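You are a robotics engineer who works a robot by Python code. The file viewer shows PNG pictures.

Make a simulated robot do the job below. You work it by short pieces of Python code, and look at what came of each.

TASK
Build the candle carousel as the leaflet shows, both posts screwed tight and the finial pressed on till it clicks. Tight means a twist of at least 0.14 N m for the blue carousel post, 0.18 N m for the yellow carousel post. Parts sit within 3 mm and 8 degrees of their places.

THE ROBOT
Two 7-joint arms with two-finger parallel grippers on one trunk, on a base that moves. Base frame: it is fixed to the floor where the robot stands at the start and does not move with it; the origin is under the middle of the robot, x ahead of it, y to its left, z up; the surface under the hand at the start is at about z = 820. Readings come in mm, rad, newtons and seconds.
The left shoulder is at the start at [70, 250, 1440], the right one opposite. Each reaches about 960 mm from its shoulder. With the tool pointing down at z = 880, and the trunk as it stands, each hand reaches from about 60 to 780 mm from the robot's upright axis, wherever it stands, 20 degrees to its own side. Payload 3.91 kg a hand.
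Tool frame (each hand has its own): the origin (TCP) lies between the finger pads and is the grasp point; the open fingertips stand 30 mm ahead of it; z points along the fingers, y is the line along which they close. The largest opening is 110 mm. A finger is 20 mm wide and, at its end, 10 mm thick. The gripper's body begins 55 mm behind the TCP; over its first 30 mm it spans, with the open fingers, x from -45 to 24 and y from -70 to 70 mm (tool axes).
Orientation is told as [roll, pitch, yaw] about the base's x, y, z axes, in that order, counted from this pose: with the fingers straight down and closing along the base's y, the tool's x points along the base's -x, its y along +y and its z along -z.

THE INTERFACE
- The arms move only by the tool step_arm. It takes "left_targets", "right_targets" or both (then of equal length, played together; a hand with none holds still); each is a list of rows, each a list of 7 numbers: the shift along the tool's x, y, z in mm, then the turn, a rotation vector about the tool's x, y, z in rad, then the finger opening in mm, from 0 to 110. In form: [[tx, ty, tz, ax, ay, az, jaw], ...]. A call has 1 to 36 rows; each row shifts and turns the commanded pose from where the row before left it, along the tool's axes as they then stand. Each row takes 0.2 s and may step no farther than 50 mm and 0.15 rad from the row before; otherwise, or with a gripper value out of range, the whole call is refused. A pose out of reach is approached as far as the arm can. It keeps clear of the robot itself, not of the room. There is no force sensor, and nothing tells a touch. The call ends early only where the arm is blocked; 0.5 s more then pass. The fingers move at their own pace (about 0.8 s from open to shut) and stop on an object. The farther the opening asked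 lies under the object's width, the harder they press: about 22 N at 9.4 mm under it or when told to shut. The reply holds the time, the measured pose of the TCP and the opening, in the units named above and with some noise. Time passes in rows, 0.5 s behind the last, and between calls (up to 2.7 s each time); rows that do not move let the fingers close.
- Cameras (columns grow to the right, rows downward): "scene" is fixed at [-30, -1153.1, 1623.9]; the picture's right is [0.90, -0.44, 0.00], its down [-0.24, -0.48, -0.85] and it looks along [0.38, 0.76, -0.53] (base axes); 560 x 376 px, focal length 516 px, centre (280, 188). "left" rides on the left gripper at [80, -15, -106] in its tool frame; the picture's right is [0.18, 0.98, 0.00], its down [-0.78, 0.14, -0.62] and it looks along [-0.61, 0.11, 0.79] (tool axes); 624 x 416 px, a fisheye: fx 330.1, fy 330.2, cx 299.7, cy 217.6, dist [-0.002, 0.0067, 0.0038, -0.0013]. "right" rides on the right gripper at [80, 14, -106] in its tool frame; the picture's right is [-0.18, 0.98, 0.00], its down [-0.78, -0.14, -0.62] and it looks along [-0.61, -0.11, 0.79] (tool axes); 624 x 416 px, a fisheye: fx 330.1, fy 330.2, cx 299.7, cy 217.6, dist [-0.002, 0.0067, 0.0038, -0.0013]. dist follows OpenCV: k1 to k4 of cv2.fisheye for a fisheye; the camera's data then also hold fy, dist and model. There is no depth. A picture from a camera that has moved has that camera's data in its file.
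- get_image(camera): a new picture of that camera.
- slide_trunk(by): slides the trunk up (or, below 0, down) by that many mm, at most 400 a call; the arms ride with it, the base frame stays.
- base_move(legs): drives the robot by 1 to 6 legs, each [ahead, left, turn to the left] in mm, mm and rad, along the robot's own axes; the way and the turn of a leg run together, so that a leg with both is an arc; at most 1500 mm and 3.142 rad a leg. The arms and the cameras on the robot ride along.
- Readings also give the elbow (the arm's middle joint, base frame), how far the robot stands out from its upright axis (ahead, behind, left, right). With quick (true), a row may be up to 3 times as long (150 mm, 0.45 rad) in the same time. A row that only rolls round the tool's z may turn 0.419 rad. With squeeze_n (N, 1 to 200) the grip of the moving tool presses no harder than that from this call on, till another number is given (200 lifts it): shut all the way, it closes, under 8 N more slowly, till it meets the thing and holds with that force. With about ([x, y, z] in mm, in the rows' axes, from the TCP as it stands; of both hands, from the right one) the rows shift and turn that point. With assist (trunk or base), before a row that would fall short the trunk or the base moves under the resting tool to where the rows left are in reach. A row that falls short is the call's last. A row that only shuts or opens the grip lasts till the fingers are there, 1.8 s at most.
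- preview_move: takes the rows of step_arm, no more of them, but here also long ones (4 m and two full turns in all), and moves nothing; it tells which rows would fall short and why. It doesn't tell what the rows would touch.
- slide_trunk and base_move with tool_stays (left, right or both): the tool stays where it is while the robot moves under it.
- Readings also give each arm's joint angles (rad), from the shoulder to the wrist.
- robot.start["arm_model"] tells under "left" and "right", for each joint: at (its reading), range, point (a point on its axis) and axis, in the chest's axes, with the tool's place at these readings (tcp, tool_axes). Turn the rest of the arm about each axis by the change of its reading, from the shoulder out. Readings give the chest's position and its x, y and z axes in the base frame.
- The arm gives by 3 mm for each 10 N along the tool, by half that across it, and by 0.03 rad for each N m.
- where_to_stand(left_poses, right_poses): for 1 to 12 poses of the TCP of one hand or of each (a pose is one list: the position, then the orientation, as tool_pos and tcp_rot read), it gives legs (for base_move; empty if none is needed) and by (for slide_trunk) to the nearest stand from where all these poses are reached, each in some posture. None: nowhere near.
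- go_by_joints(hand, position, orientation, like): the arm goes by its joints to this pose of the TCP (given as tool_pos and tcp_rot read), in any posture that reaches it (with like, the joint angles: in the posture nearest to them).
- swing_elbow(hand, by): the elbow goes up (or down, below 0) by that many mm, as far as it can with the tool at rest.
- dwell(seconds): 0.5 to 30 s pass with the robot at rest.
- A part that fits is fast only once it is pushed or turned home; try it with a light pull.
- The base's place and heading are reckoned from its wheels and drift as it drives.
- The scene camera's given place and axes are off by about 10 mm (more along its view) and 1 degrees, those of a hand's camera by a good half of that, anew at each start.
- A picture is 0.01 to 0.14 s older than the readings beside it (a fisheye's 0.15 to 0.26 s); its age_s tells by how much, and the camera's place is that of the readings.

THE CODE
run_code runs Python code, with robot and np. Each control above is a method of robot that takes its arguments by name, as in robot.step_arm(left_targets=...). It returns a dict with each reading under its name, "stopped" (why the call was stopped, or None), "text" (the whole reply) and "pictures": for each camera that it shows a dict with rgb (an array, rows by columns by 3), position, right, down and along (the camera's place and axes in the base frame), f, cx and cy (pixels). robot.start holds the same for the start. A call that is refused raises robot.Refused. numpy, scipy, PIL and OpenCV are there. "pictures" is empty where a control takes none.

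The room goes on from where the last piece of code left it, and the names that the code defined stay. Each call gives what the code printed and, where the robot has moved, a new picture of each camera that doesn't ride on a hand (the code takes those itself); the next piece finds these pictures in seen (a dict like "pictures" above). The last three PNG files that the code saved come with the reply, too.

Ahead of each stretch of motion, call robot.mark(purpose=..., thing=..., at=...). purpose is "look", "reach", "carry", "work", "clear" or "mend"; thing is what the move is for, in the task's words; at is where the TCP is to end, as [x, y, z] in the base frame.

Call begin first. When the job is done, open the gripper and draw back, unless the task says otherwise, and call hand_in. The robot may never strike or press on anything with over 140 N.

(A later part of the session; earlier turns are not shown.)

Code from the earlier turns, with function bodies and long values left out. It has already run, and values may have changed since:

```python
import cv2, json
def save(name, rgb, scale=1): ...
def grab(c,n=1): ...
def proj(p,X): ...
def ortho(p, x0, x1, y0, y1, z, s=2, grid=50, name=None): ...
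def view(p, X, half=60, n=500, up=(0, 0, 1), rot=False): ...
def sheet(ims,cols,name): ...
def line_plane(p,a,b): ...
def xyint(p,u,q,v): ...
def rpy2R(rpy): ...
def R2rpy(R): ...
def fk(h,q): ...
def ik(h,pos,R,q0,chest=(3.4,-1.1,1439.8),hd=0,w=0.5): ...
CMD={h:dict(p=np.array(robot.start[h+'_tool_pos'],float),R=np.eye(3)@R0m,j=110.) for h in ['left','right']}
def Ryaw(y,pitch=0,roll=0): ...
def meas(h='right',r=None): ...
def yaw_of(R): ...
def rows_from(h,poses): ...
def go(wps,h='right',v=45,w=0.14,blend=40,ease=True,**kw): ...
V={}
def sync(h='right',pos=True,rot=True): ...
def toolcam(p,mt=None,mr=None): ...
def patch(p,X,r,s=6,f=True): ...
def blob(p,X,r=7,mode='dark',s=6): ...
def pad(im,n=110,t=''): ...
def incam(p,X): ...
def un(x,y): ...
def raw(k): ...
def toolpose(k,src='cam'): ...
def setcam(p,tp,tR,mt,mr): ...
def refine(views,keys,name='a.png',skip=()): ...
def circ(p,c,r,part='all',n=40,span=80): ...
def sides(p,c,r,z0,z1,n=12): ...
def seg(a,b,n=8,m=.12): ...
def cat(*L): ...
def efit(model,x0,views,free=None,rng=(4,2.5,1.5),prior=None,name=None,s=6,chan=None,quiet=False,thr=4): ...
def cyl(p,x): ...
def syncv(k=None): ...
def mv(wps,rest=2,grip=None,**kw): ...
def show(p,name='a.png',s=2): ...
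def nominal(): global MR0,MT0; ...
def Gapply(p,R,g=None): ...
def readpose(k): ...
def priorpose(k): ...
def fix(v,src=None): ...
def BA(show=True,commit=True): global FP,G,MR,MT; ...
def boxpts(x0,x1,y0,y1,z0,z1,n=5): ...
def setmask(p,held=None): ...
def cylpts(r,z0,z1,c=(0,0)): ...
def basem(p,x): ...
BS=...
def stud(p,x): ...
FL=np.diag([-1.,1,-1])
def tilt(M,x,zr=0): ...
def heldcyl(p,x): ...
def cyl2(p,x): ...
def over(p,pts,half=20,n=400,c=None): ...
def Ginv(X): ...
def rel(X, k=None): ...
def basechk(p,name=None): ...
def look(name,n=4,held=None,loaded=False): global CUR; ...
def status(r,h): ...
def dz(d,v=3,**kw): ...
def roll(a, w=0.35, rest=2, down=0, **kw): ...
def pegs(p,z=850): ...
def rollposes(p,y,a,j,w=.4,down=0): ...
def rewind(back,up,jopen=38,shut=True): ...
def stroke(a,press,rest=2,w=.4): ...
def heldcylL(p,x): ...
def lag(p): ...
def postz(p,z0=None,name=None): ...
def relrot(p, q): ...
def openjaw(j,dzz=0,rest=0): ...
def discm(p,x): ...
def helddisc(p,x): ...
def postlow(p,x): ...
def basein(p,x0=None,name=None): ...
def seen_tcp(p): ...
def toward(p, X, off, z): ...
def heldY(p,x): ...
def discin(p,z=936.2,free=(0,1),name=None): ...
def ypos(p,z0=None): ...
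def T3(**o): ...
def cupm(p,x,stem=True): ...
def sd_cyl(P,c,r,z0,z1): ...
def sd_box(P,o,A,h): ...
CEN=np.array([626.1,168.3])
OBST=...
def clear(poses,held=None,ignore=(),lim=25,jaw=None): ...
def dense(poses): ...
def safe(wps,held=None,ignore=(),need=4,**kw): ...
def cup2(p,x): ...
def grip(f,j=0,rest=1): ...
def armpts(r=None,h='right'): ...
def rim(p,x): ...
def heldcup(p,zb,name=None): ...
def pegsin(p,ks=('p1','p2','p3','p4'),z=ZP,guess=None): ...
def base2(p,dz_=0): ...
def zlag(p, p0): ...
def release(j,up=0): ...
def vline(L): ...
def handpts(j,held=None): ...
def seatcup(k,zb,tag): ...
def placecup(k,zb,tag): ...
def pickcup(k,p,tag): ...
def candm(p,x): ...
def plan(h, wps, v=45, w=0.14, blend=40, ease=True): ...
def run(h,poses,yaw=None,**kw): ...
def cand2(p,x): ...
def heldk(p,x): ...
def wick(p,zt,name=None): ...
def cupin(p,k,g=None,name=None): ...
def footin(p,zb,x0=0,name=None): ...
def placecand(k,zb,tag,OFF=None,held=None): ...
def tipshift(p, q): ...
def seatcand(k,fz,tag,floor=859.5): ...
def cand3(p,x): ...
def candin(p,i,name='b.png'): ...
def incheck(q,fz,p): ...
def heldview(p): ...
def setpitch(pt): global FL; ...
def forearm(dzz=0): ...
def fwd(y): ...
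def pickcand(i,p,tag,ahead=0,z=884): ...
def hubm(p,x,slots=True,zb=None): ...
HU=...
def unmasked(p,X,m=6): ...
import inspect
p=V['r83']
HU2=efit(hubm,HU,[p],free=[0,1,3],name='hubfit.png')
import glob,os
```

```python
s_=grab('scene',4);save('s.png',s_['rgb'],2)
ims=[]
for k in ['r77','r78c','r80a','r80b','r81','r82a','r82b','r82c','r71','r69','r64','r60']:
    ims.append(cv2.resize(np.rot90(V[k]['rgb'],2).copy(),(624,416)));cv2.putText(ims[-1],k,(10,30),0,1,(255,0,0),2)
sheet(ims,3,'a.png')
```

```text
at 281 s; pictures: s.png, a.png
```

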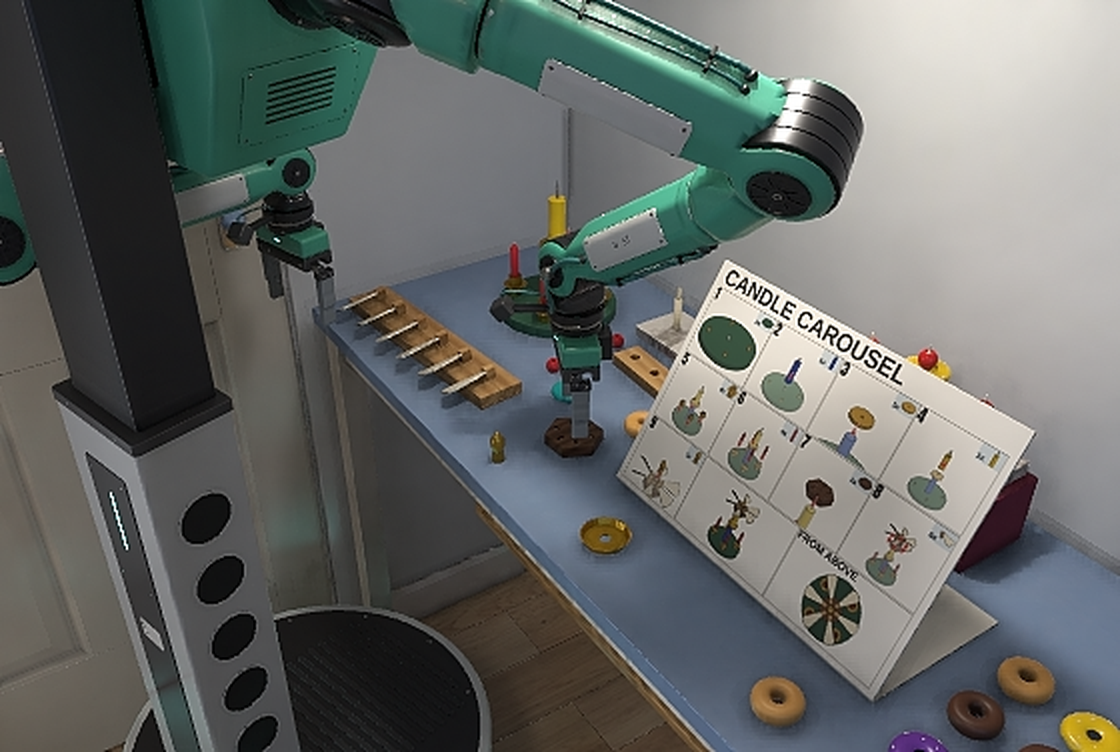

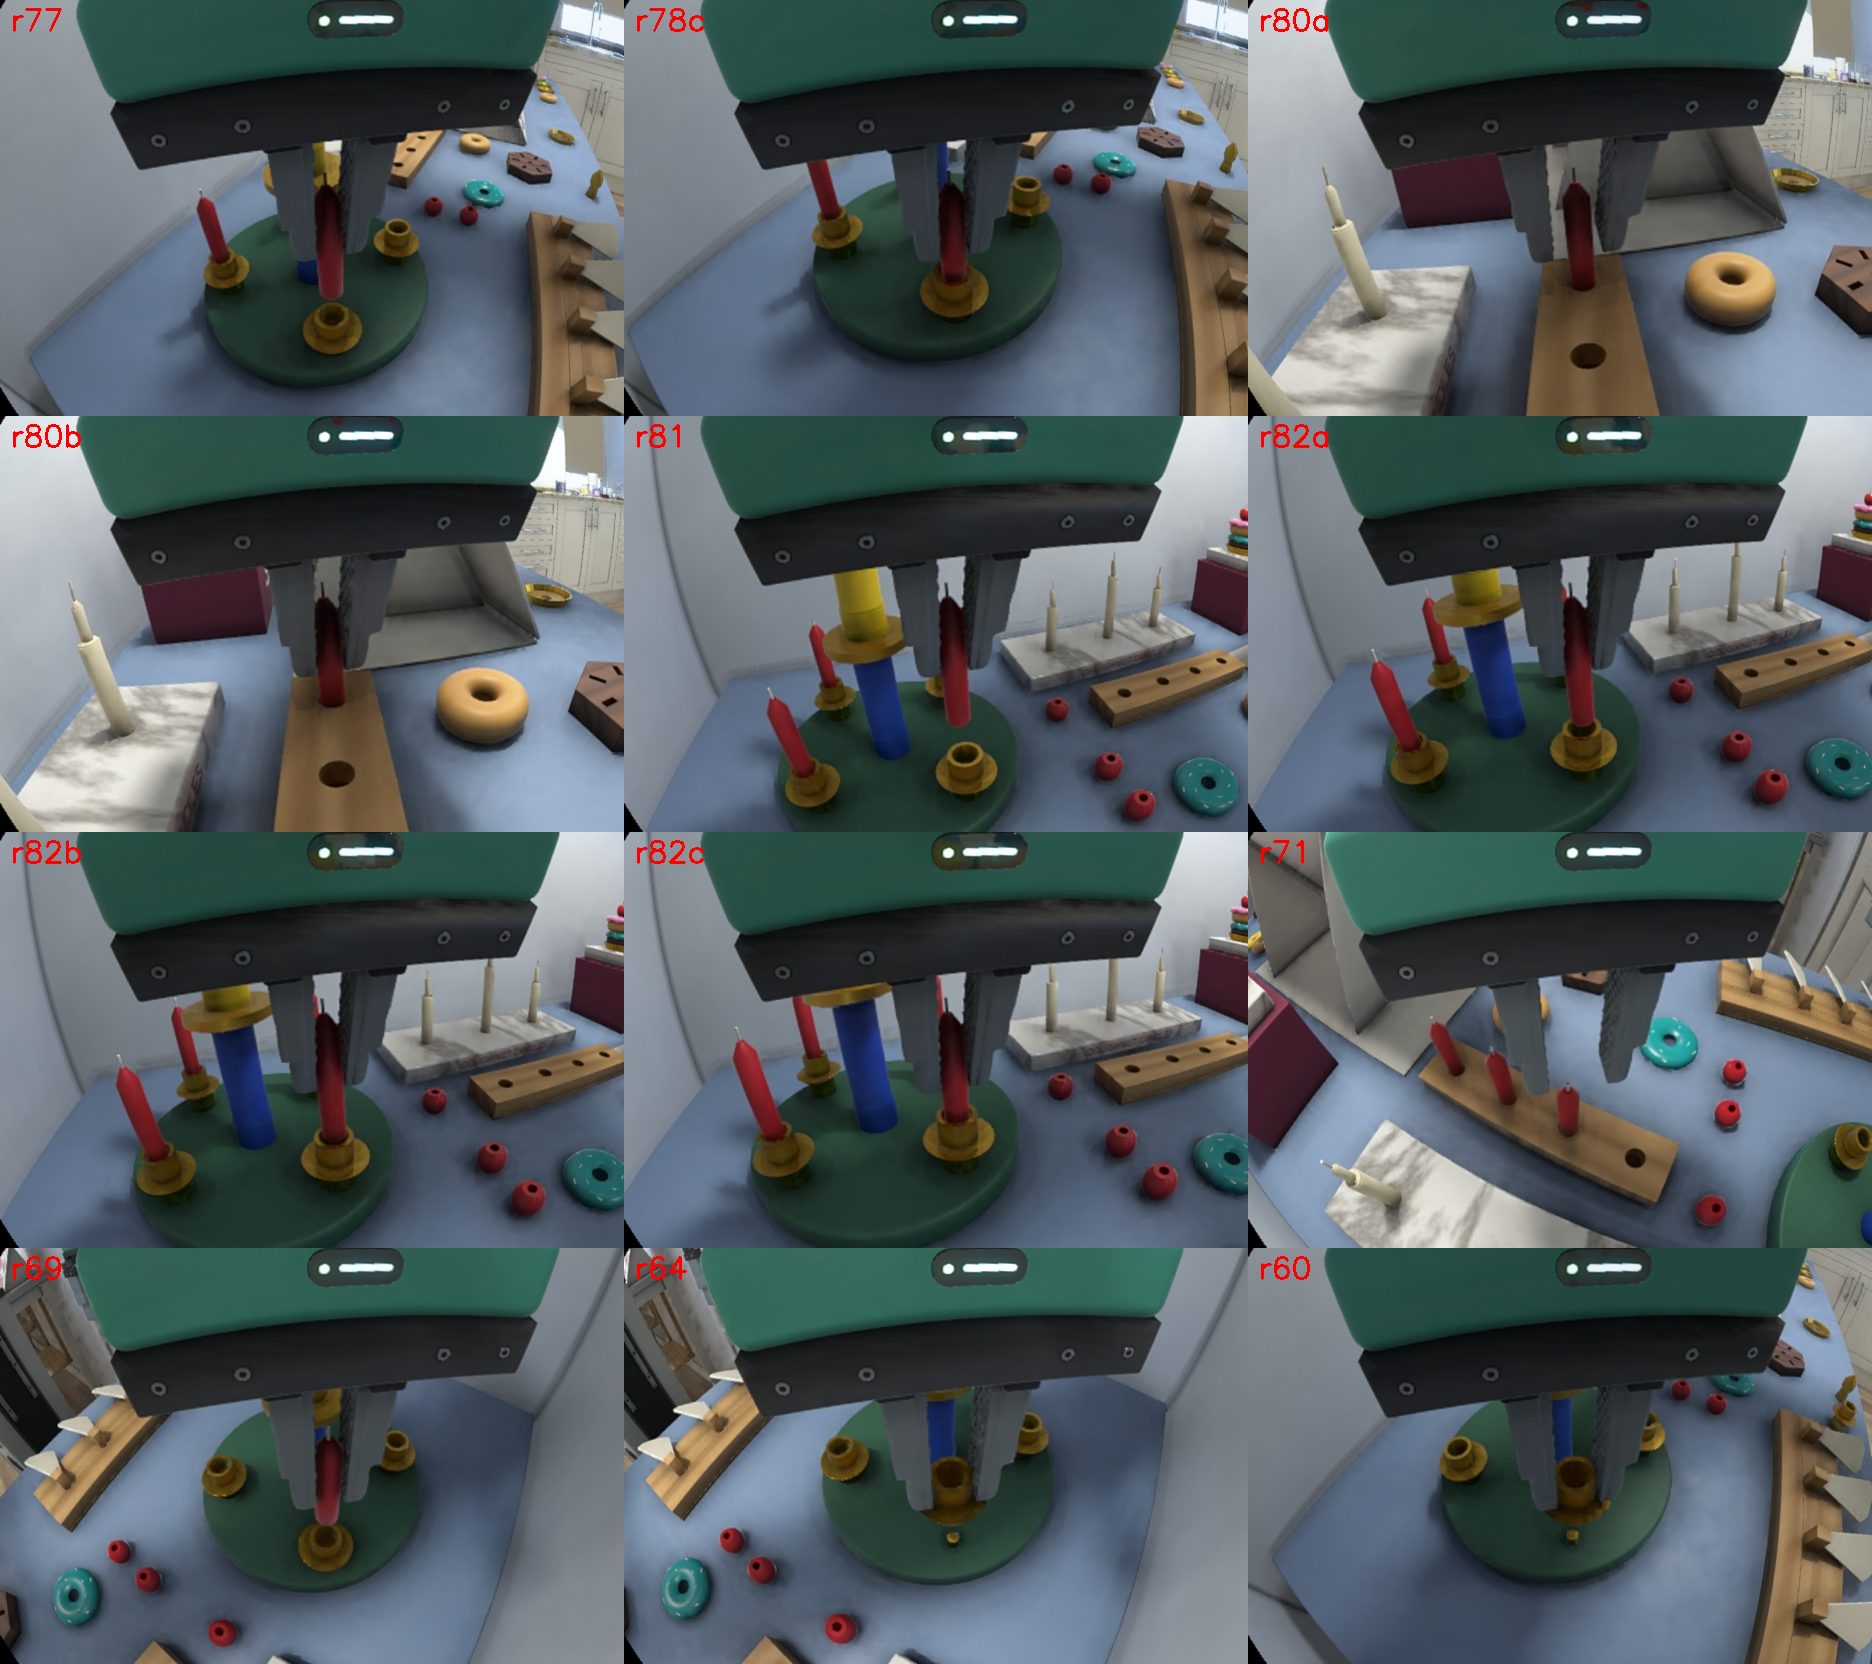

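```python
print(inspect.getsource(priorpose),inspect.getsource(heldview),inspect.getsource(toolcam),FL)
robot.mark(purpose='reach',thing='hub',at=[488.7,-164.4,852])
c=CMD['right']['p'].copy()
mv([(c+[0.3,0,-41.3],None,78)],v=25)
p=look('r84');HU3=efit(hubm,HU2,[p],free=[0,1,2,3],name='b.png');show(p,'a.png')
```

```text
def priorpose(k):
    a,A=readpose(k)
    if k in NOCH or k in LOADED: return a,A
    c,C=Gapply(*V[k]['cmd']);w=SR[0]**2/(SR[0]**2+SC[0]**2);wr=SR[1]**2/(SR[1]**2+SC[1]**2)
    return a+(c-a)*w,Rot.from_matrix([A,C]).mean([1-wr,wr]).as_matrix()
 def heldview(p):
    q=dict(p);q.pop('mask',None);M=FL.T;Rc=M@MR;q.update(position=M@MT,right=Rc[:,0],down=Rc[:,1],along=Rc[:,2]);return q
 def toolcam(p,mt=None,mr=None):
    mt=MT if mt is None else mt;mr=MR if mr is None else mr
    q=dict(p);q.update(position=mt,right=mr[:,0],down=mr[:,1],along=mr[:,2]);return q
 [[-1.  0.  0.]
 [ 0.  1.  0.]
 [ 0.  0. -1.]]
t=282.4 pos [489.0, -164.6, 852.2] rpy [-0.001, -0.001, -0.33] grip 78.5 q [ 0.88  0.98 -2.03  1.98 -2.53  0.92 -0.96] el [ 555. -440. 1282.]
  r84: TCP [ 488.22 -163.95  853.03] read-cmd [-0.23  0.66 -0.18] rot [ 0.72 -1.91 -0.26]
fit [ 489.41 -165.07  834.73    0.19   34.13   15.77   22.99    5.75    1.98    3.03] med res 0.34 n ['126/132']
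at 282 s; pictures: scene, b.png, a.png
```

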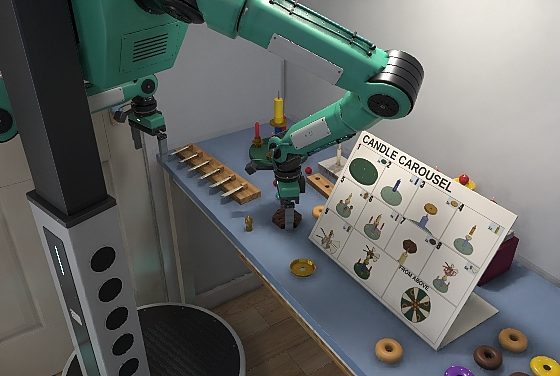

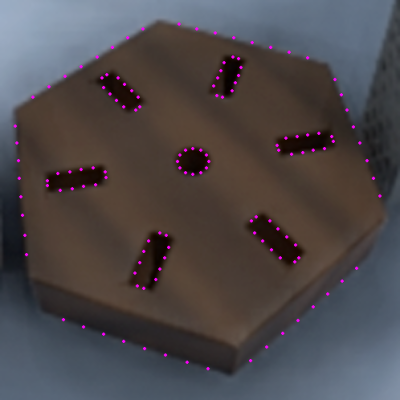

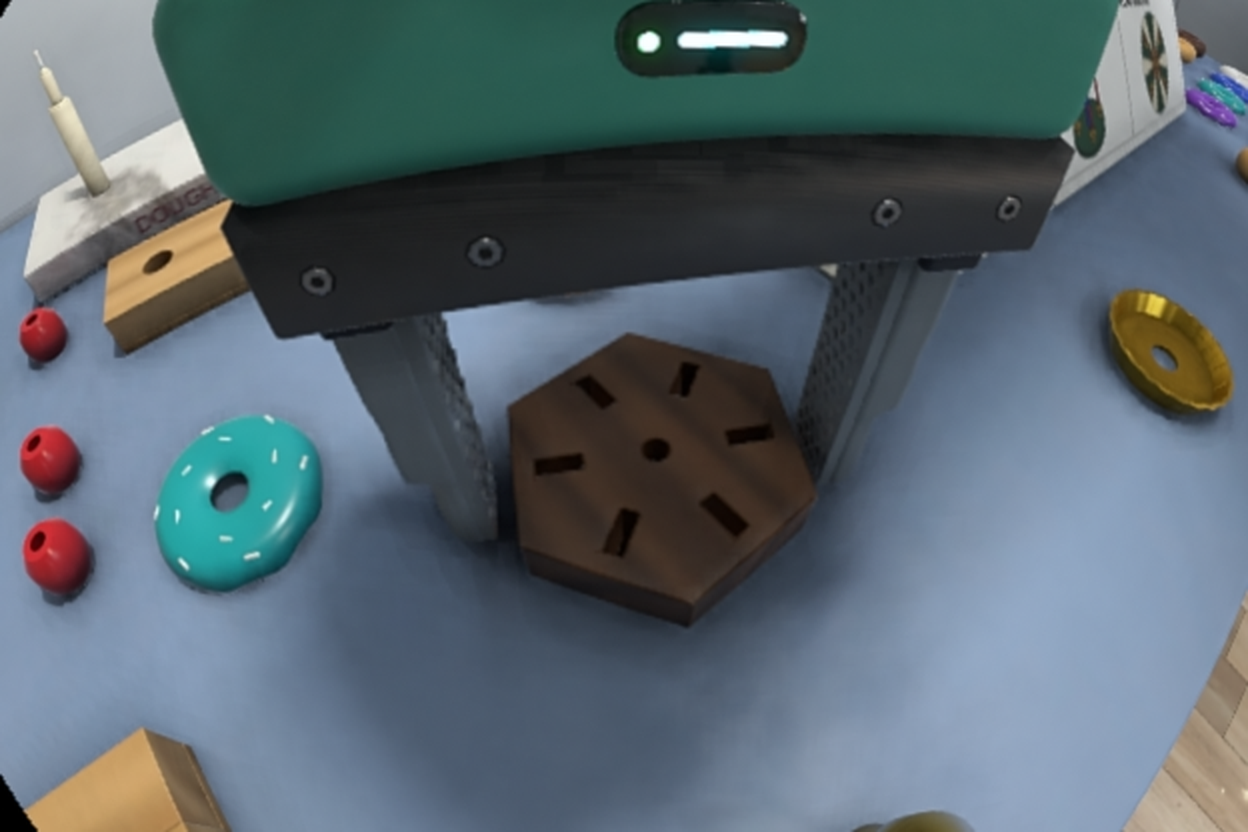

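```python
grip(10,rest=2)
p=look('r85');HU4=efit(hubm,HU3,[p],free=[0,1,2,3],name='b.png')
q=heldview(p);o=FL.T@(p['Rt'].T@(HU4[:3]-p['P']));print('hub top centre in hand',o, 'ang',HU4[3]-CMD['right']['yaw'])
X=np.array([*CEN,1025.]);ims=[]
for k,v in V.items():
    if int(''.join(ch for ch in k[1:] if ch.isdigit()))<34: continue
    uv=proj(v,X);d=X-v['position']
    if d@v['along']>0 and 10<uv[0]<614 and 10<uv[1]<406 and not ('mask' in v and v['mask'][int(uv[1]),int(uv[0])]) and uv[1]<300:
        im=view(v,X,30,300);cv2.putText(im,k+' %d'%np.linalg.norm(d),(5,20),0,.7,(255,0,0),2);ims.append(im)
print(len(ims));sheet(ims,6,'a.png')
```

```text
t=284.0 pos [489.5, -164.4, 852.4] rpy [-0.002, -0.001, -0.332] grip 67.0 q [ 0.88  0.98 -2.03  1.98 -2.53  0.92 -0.96] el [ 555. -440. 1282.]
  r85: TCP [ 488.57 -163.8   853.14] read-cmd [ 0.26  0.87 -0.02] rot [ 0.   -1.71 -1.44]
fit [ 489.51 -164.23  834.69    0.19   34.13   15.77   22.99    5.75    1.98    3.03] med res 0.37 n ['115/132']
hub top centre in hand [  1.01  -0.07 -18.46] ang 0.518515404378861
0
Traceback (most recent call last):
  File "code112", line 10, in <module>
    print(len(ims));sheet(ims,6,'a.png')
                    ~~~~~^^^^^^^^^^^^^^^
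  File "code4", line 12, in sheet
    h,w=ims[0].shape[:2];rows=(len(ims)+cols-1)//cols
        ~~~^^^
IndexError: list index out of range
at 284 s; pictures: scene, b.png
```

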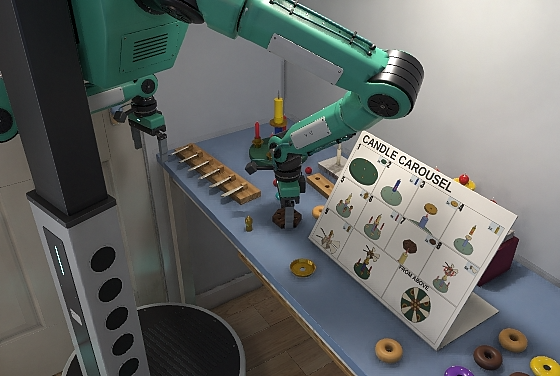

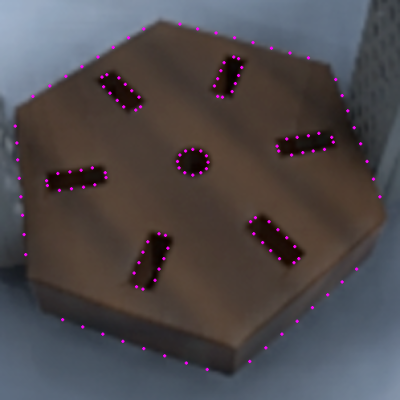

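```python
HO=o.copy()
HELD=np.array([FL@(HO+[39.5*np.cos(a),39.5*np.sin(a),z]) for a in np.arange(12)*np.pi/6 for z in(0,-16)])
yawH=np.radians(3)-0.5185
robot.mark(purpose='carry',thing='hub',at=[*CEN,1045])
c=CMD['right']['p'].copy();lf=np.array([-np.sin(yawH),np.cos(yawH),0])
A=Ginv(np.r_[CEN,1084.]-lf*66)
safe([(c+[0,0,70],None,None),(Ginv([545,-20,1060]),yawH,None),(A,yawH,None)],held=HELD,ignore=('finial',),blend=60)
p=look('r86',held=HELD);show(p,'a.png');save('b.png',view(p,[*CEN,1020],35,800))
```

```text
clearances {'pin': 22.9}
t=286.7 pos [593.1, 110.2, 1083.8] rpy [-0.004, -0.002, -0.464] grip 67.0 q [ 1.33  0.52 -1.72  1.88 -1.86  1.39 -0.88] el [ 654. -249. 1350.]
  r86: TCP [ 594.08  110.44 1083.77] read-cmd [-3.31  1.55 -0.33] rot [-2.82  0.04  4.18]
at 287 s; pictures: scene, a.png, b.png
```

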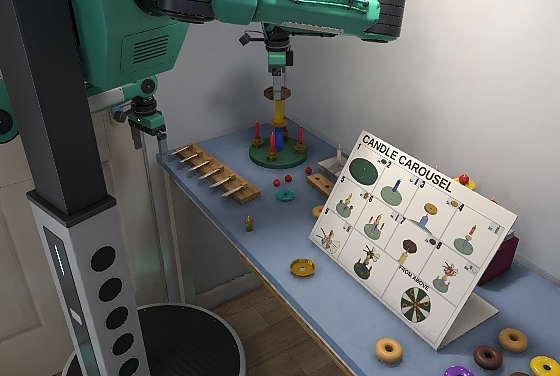

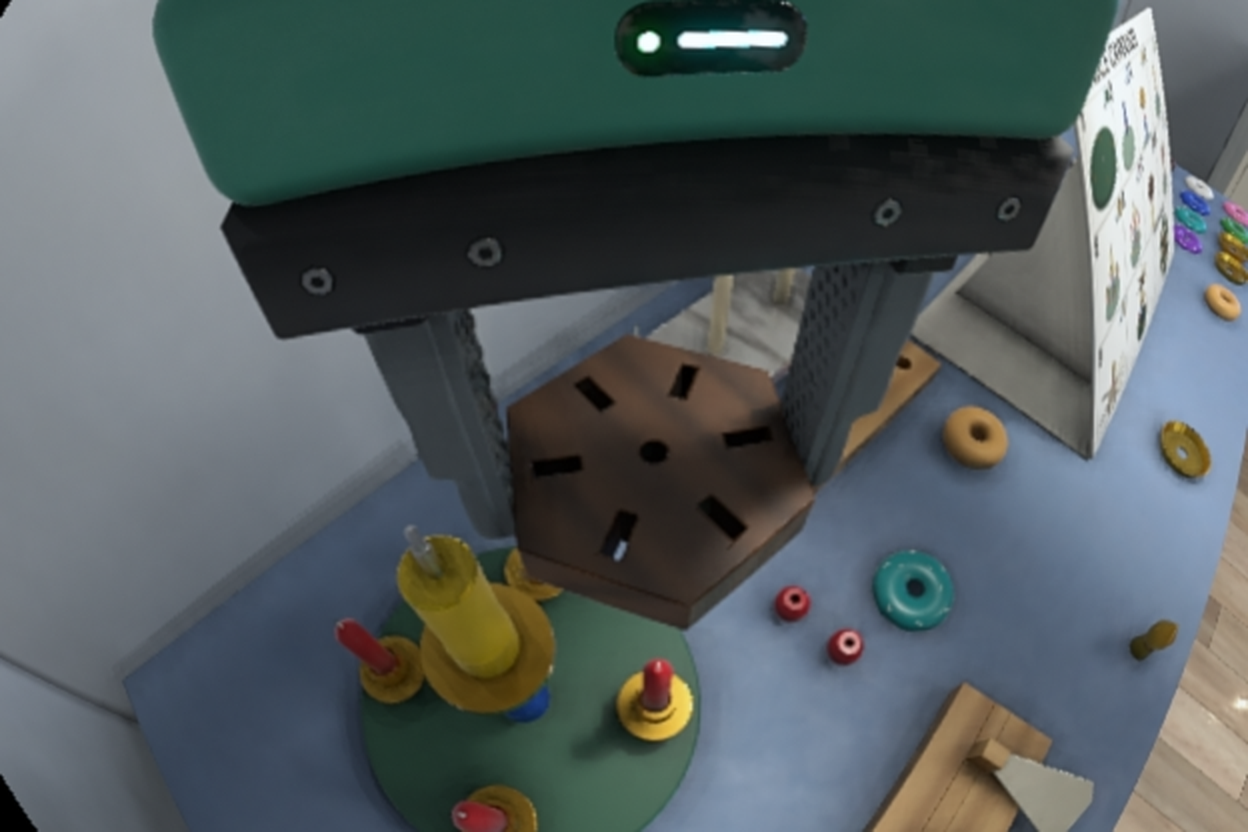

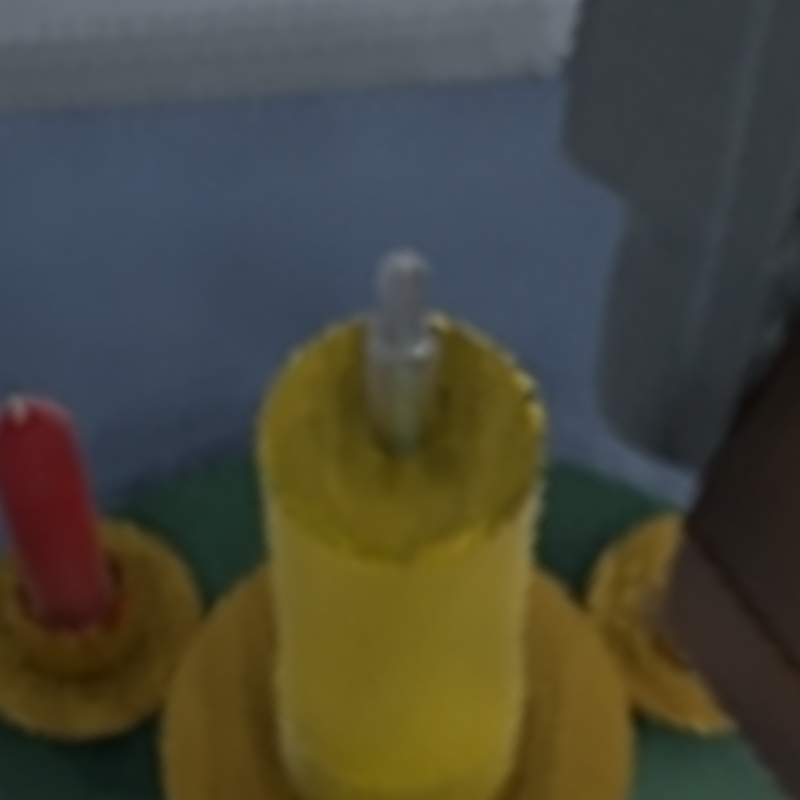

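```python
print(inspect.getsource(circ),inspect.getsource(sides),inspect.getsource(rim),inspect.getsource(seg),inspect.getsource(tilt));print(BS)
b=basein(p,name='c.png');print('base',b);im0=efit.ims[0]
def discm(p,x): return circ(p,x[:3],x[3],'all',n=40)
d=efit(discm,[*CEN,936.2,28],[p],free=[0,1,2],chan=(1,0,-1));im1=efit.ims[0]
def pinm(p,x):
    cx,cy,zt,R,r1,z1,r2,z2=x
    return cat(circ(p,[cx,cy,zt],R,'all',n=30),sides(p,[cx,cy,zt-50],[cx,cy,zt-4],R),sides(p,[cx,cy,zt+2],[cx,cy,z1-2],r1),sides(p,[cx,cy,z1+5],[cx,cy,z2-2],r2),circ(p,[cx,cy,z2],r2,'far',n=6))
try:
    PM=efit(pinm,[*CEN,1011,13.,2.9,1028,2,1040],[p],free=[0,1,3,4,6,7],rng=(3,2,1.2));im2=efit.ims[0]
    sheet([im0,im1,im2],3,'c.png')
except Exception as e: print(e)
```

```text
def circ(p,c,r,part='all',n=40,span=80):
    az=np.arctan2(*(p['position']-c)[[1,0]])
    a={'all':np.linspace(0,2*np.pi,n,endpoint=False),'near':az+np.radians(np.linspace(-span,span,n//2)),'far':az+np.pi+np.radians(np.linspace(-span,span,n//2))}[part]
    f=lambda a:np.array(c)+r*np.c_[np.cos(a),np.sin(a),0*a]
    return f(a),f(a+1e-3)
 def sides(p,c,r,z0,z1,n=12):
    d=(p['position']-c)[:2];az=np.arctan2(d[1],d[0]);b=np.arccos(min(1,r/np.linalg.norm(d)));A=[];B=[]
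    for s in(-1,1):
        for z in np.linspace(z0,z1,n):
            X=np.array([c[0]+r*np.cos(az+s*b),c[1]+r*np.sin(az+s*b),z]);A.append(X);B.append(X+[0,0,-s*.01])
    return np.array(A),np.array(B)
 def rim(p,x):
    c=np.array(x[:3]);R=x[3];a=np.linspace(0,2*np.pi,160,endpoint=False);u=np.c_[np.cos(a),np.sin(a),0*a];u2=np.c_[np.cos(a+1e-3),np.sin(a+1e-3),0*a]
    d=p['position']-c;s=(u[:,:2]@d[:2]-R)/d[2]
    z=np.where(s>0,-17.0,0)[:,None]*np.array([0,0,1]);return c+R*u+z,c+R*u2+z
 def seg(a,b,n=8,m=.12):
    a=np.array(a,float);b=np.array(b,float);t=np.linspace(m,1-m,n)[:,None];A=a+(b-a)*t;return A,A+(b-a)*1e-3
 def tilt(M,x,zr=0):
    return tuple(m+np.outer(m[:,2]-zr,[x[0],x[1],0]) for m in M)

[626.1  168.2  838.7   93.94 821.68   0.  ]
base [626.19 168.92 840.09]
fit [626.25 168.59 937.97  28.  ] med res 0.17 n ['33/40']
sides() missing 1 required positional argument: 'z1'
at 287 s; pictures: c.png
```

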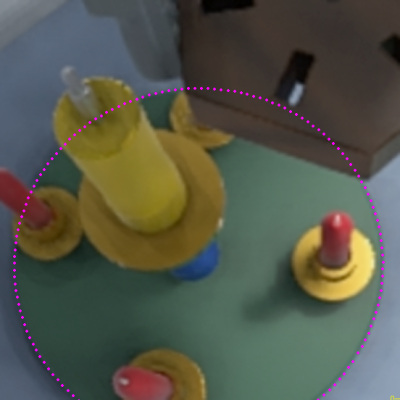

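```python
def pinm(p,x):
    cx,cy,zt,R,r1,z1,r2,z2=x;c=np.array([cx,cy,zt])
    return cat(circ(p,c,R,'all',n=30),sides(p,c,R,zt-50,zt-4),sides(p,c,r1,zt+2,z1-2,6),sides(p,c,r2,z1+5,z2-2,6),circ(p,np.array([cx,cy,z2]),r2,'far',n=10,span=50),circ(p,np.array([cx,cy,zt]),r1,'near',n=10,span=50))
ims=[im1]
for fr in ([0,1,3,4,6,7],[0,1,2,3,4,6,7]):
    PM=efit(pinm,[626.25,168.5,1012.5,13.,2.9,1028,2,1040],[p],free=fr,rng=(3,2,1.2),thr=2);ims.append(over(p,pinm(p,PM)[0],28,600))
sheet([cv2.resize(i,(600,600)) for i in ims],3,'c.png')
im=view(p,[626.25,168.5,1025],18,900).astype(float);save('b.png',np.clip((im-30)*2.2,0,255).astype(np.uint8))
dv=np.array([626.25,168.5,1025])-p['position'];print('sin',np.hypot(*dv[:2])/np.linalg.norm(dv),np.linalg.norm(dv))
```

```text
fit [ 626.9   168.21 1012.5    13.12    2.95 1028.      2.02 1039.33] med res 0.15 n ['75/88']
fit [ 626.83  168.2  1012.62   13.12    2.95 1028.      2.01 1039.46] med res 0.14 n ['75/88']
sin 0.5033116224364076 196.54293648545294
at 287 s; pictures: c.png, b.png
```

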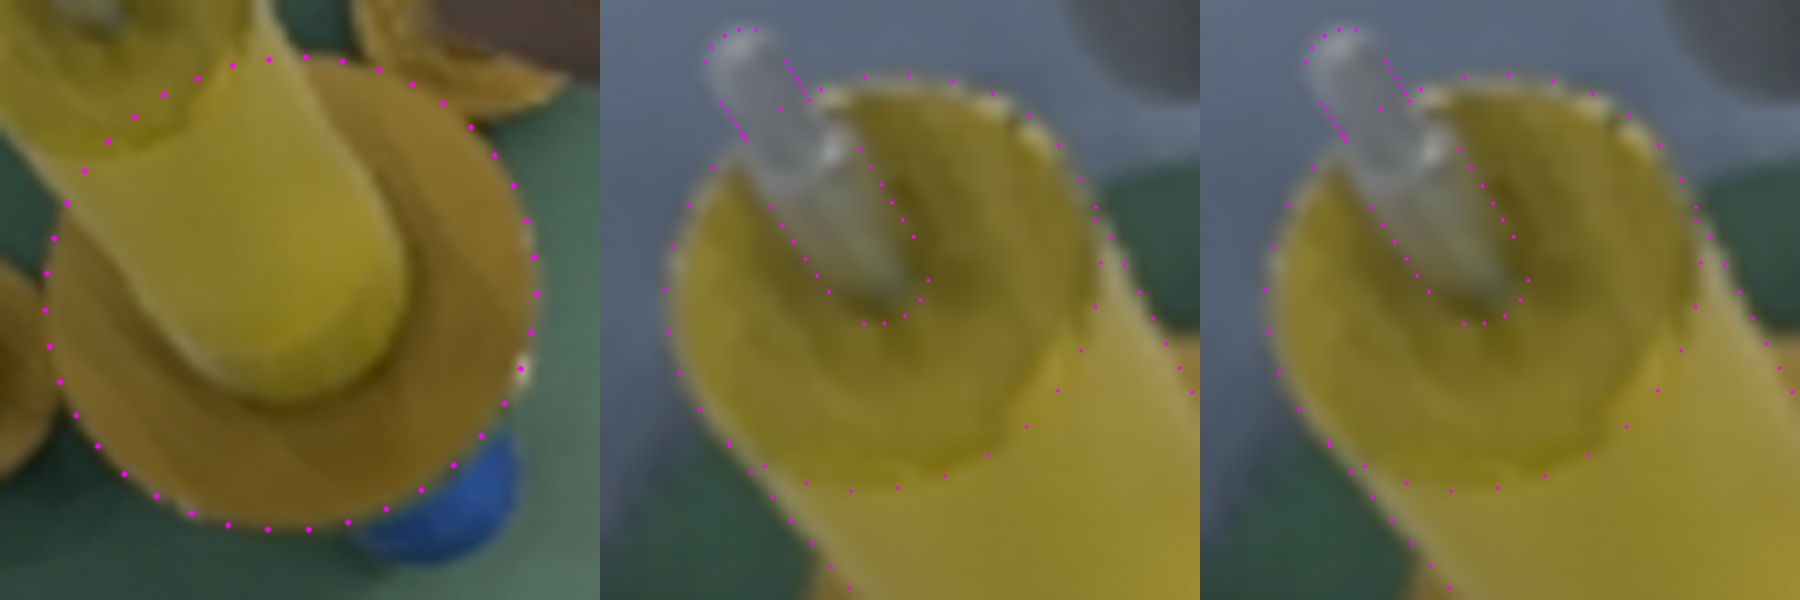

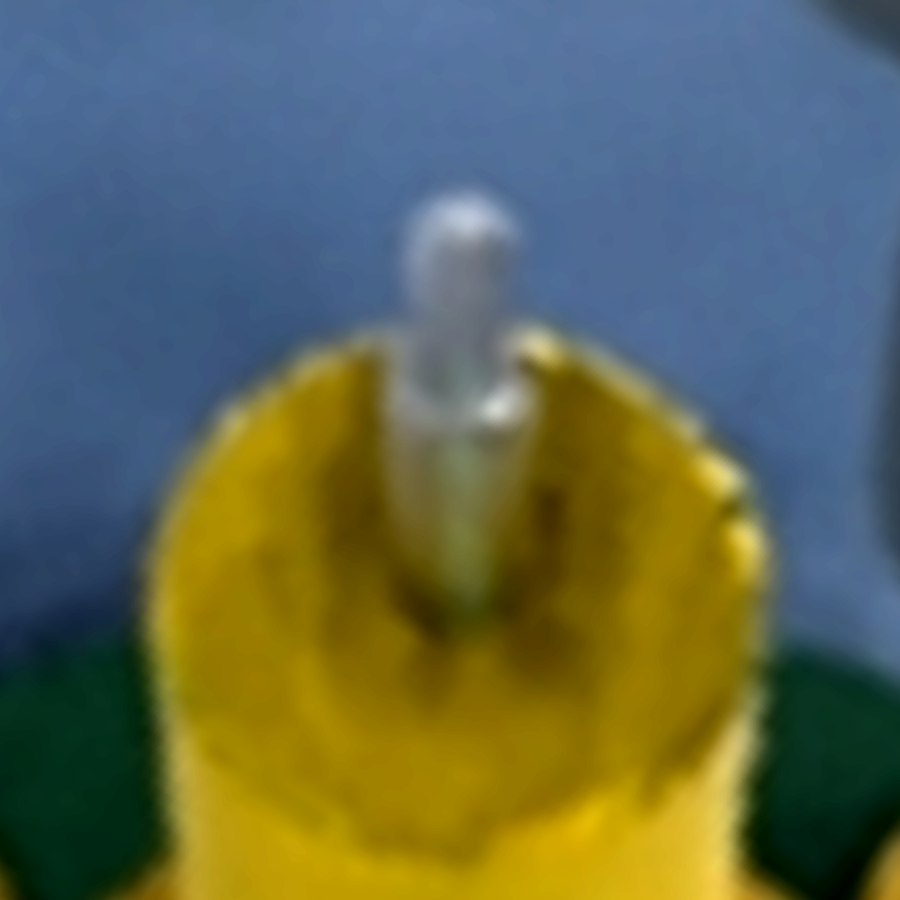

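```python
def hubhand(p,name=None):
    q=heldview(p);x=efit(hubm,np.r_[HO,0.5185,HU[4:]],[dict(q,mask=setm(p))],free=[0,1,2,3],name=name,quiet=True);return x[:4]
def setm(p):
    q=dict(p);setmask(q);return q['mask']
print('hub in hand',hubhand(p))
T=Ginv(np.r_[626.8-0.9*np.cos(yawH),168.25-0.9*np.sin(yawH),1080.])
print(T,toward(p,[626.8,168.25],HO,1080.))
T2=(T+toward(p,[626.8,168.25],HO,1080.))/2
mv([(T2,None,None)],v=25,rest=3)
p=look('r87',held=HELD);show(p,'a.png')
def axisin(p,name='c.png'):
    b=efit(rim,[*CEN,839.5,BS[3]],[p],free=[0,1,2],rng=(4,2.5,1.5),chan=(0,-1,1),quiet=True)[:3];i0=efit.ims[0]
    b2=efit(rim,[*CEN,840.,BS[3]],[p],free=[0,1],rng=(4,2.5,1.5),chan=(0,-1,1),quiet=True)[:3]
    d=efit(discm,[b[0],b[1],b[2]+97.9,28],[p],free=[0,1],chan=(1,0,-1),quiet=True)[:3];i1=efit.ims[0]
    d2=efit(discm,[b2[0],b2[1],b2[2]+97.9,28],[p],free=[0,1],chan=(1,0,-1),quiet=True)[:3]
    print('  base',b,'disc',d,'| fixed z: base',b2,'disc',d2)
    if name: sheet([i0,i1],2,name)
    return b,d
b,d=axisin(p);h=hubhand(p);print('hub in hand',h,'world',p['P']+p['Rt']@FL@h[:3])
```

```text
hub in hand [  1.13  -0.1  -18.57   0.52]
[ 627.17  167.8  1082.56] [ 629.52  166.86 1082.64]
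t=289.0 pos [626.7, 168.1, 1080.5] rpy [-0.004, 0.001, -0.471] grip 67.0 q [ 1.33  0.39 -1.69  1.66 -1.82  1.39 -0.96] el [ 658. -195. 1345.]
  r87: TCP [ 626.2   168.45 1080.37] read-cmd [-1.36  0.38  0.47] rot [-1.21  0.91 -3.62]
  base [625.5  169.46 840.23] disc [625.39 169.24 938.13] | fixed z: base [625.49 169.46 840.  ] disc [625.42 169.21 937.9 ]
hub in hand [  1.12  -0.13 -18.54   0.52] world [ 627.12  167.77 1061.83]
at 289 s; pictures: scene, a.png, c.png
```

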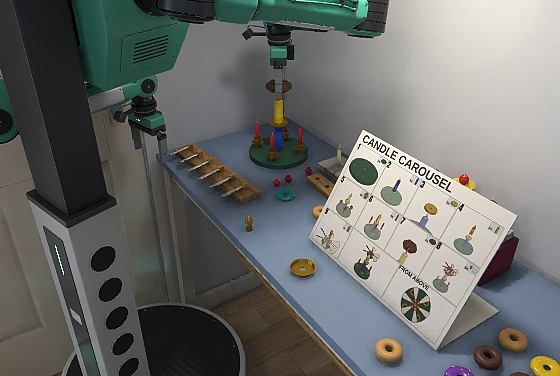

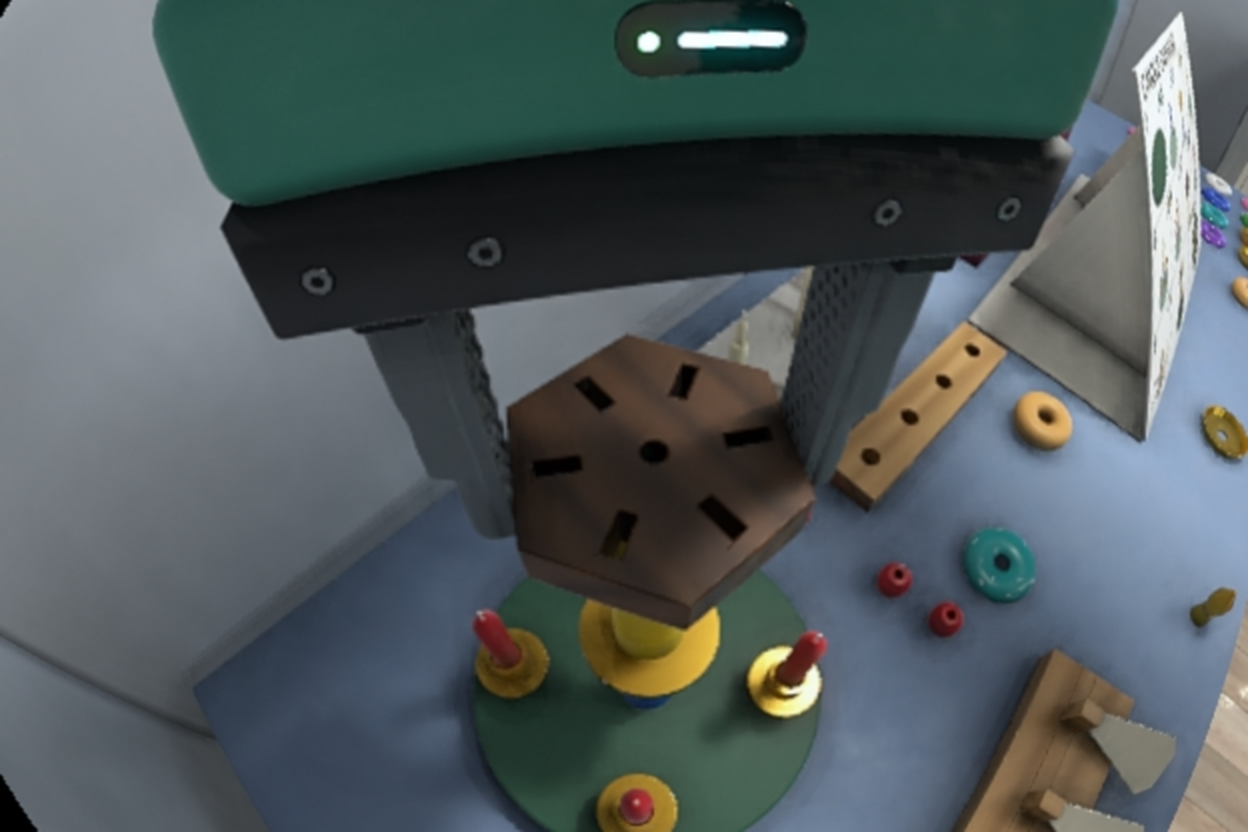

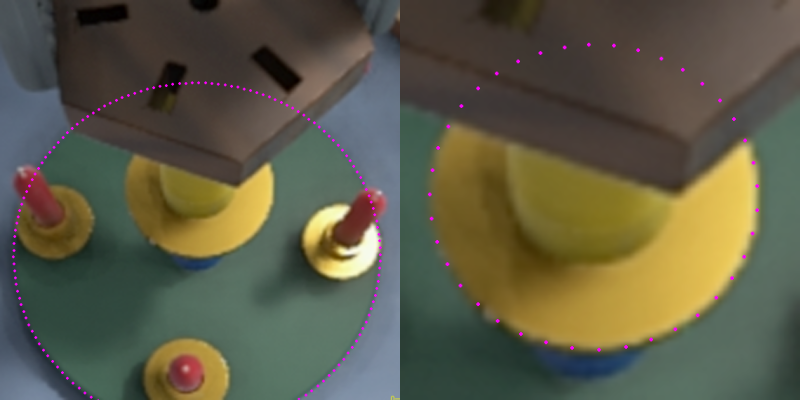

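```python
def hubpin(p):
    b,d=axisin(p);h=hubhand(p);W=p['P']+p['Rt']@FL@(h[:3]+[0,0,-15.8])
    pin=d[:2]+[0.6,-0.39]+((d[:2]-b[:2])-[0.06,-0.33])*0.8
    print('  hub in hand',h,'bottom',W,'pin',pin,'err',pin-W[:2],'bottom above post top',W[2]-(b[2]+172.4));return pin-W[:2]
e=hubpin(p)
mv([(CMD['right']['p']+np.r_[e,-3.3],None,None)],v=4,ease=False,rest=3)
p=look('r88',held=HELD);e=hubpin(p)
```

```text
base [625.5  169.46 840.23] disc [625.39 169.24 938.13] | fixed z: base [625.49 169.46 840.  ] disc [625.42 169.21 937.9 ]
  hub in hand [  1.12  -0.13 -18.54   0.52] bottom [ 627.09  167.72 1046.03] pin [625.86 168.93] err [-1.23  1.21] bottom above post top 33.40500508638888
t=289.9 pos [626.8, 168.8, 1077.9] rpy [-0.003, 0.001, -0.469] grip 67.0 q [ 1.33  0.39 -1.69  1.66 -1.82  1.38 -0.96] el [ 654. -192. 1343.]
  r88: TCP [ 626.12  169.06 1077.34] read-cmd [ 0.26 -0.47  0.84] rot [ 0.02  0.56 -2.17]
  base [626.36 169.65 839.72] disc [626.23 169.18 937.62] | fixed z: base [626.37 169.65 840.  ] disc [626.19 169.21 937.9 ]
  hub in hand [  1.14  -0.13 -18.57   0.52] bottom [ 627.04  168.36 1042.96] pin [626.68 168.68] err [-0.35  0.33] bottom above post top 30.848502741469815
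at 290 s; pictures: scene, c.png
```

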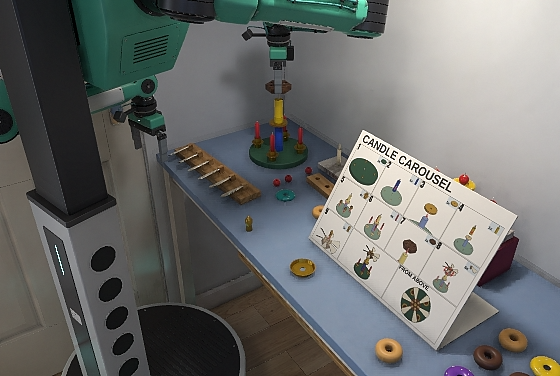

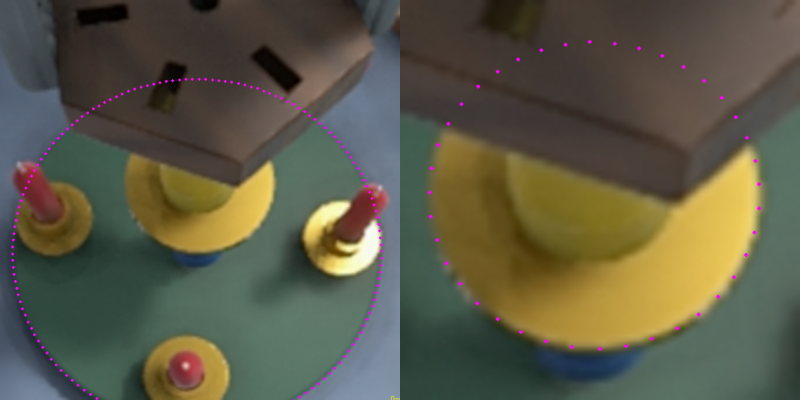

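```python
c=CMD['right']['p'].copy()
mv([(c+np.r_[e,-2],None,None),(c+np.r_[e,-10],None,None)],v=2.5,ease=False,rest=2,blend=.5)
p=look('r89',held=HELD);e=hubpin(p)
```

```text
t=291.4 pos [624.7, 169.9, 1066.9] rpy [-0.003, 0.001, -0.47] grip 67.0 q [ 1.31  0.39 -1.7   1.65 -1.83  1.37 -0.96] el [ 651. -191. 1338.]
  r89: TCP [ 624.84  169.68 1066.92] read-cmd [-1.03 -0.01  0.25] rot [-0.68  0.92 -2.92]
  base [625.46 170.26 839.79] disc [625.27 169.8  937.69] | fixed z: base [625.47 170.26 840.  ] disc [625.24 169.83 937.9 ]
  hub in hand [  1.16  -0.13 -18.59   0.52] bottom [ 625.76  168.96 1032.52] pin [625.68 169.31] err [-0.08  0.35] bottom above post top 20.33318211470646
at 291 s; pictures: scene, c.png
```

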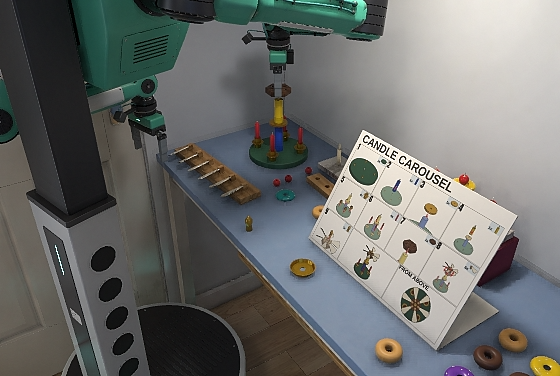

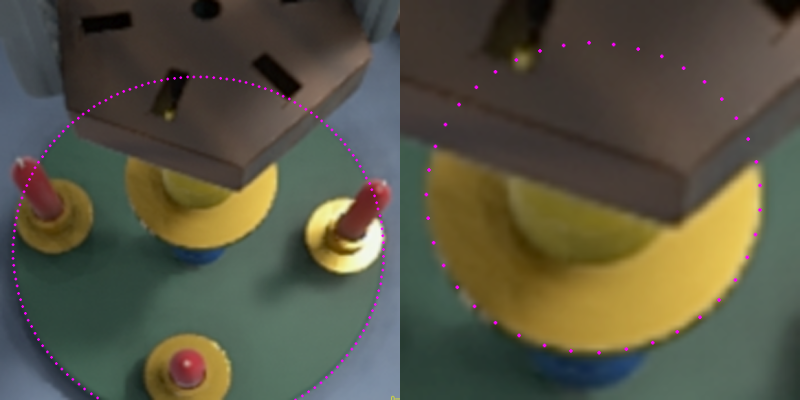

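```python
c=CMD['right']['p'].copy()
mv([(c+np.r_[e*.8,-2],None,None),(c+np.r_[e*.8,-9],None,None)],v=2.5,ease=False,rest=2,blend=.5)
p=look('r90',held=HELD);e=hubpin(p);sheet([view(V[k],V[k]['P']+[0,0,-20],45,600) for k in('r89','r90')],2,'b.png')
```

```text
t=292.7 pos [626.8, 169.3, 1057.2] rpy [-0.003, 0.001, -0.47] grip 67.0 q [ 1.3   0.38 -1.71  1.63 -1.84  1.36 -0.97] el [ 649. -191. 1334.]
  r90: TCP [ 625.77  169.63 1057.35] read-cmd [ 0.37 -0.47 -0.54] rot [-0.73  0.89 -3.47]
  base [625.42 169.8  838.98] disc [625.32 169.43 936.88] | fixed z: base [625.54 169.74 840.  ] disc [625.16 169.58 937.9 ]
  hub in hand [  1.14  -0.14 -18.6    0.52] bottom [ 626.66  168.89 1022.95] pin [625.8  169.01] err [-0.86  0.12] bottom above post top 11.567085775943156
at 293 s; pictures: scene, c.png, b.png
```

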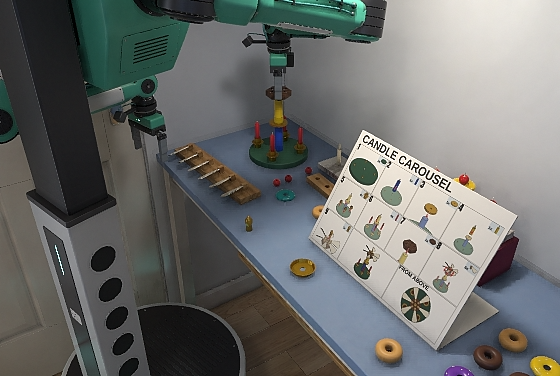

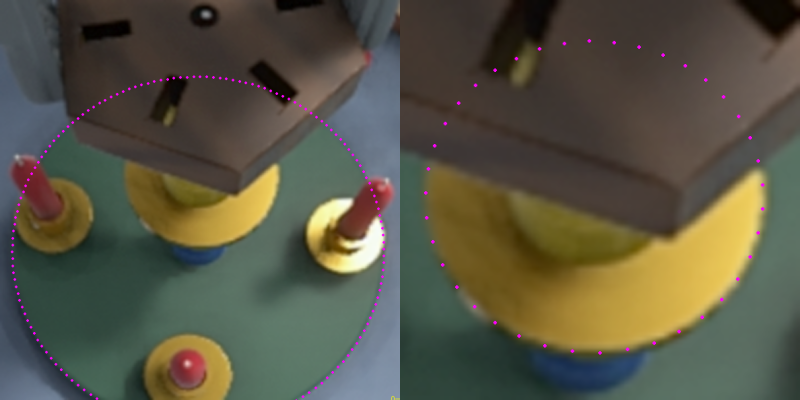

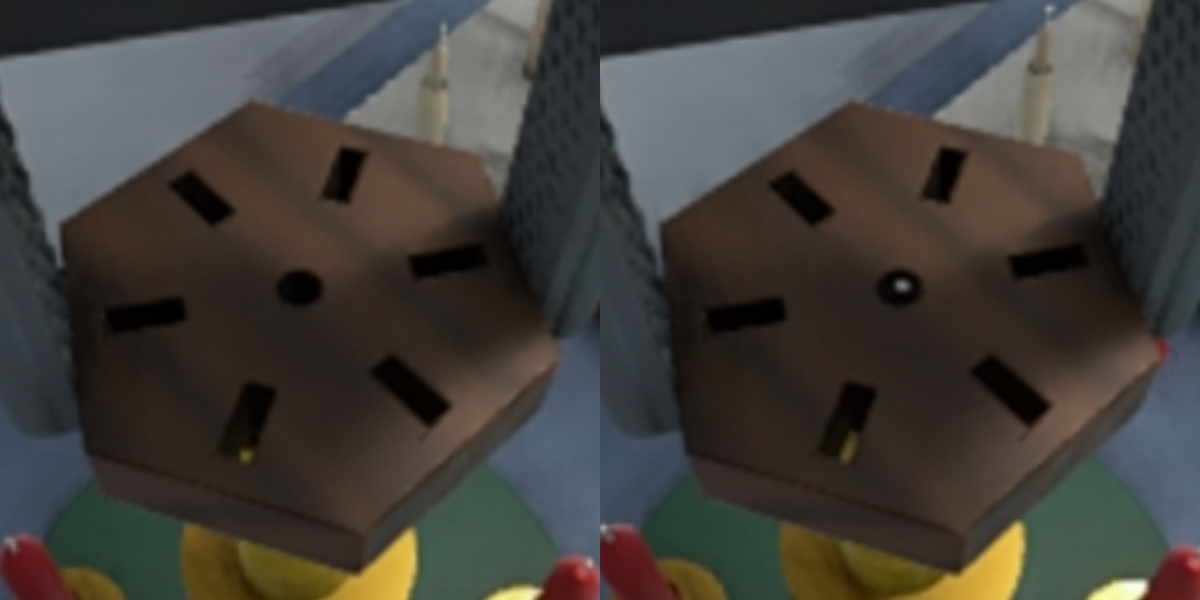

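```python
c=CMD['right']['p'].copy()
mv([(c+[-.4,.1,-3],None,None),(c+[-.4,.1,-13],None,None)],v=3,ease=False,rest=2,blend=.5)
p=look('r91',held=HELD,loaded=True);e=hubpin(p);sheet([view(V[k],V[k]['P']+[0,0,-20],45,600) for k in('r90','r91')],2,'b.png')
```

```text
t=294.2 pos [625.1, 169.2, 1047.4] rpy [-0.003, -0.001, -0.47] grip 67.0 q [ 1.28  0.38 -1.72  1.62 -1.86  1.34 -0.97] el [ 649. -186. 1329.]
  r91: TCP [ 625.01  169.12 1046.08] read-cmd [-0.09 -0.91  1.34] rot [-2.09 -0.56 -3.9 ]
  base [625.06 168.91 839.4 ] disc [624.88 168.68 937.3 ] | fixed z: base [625.12 168.91 840.  ] disc [624.78 168.76 937.9 ]
  hub in hand [  1.1   -0.1  -18.42   0.51] bottom [ 625.93  168.39 1011.86] pin [625.29 168.36] err [-0.64 -0.02] bottom above post top 0.05434319753010186
at 294 s; pictures: scene, c.png, b.png
```

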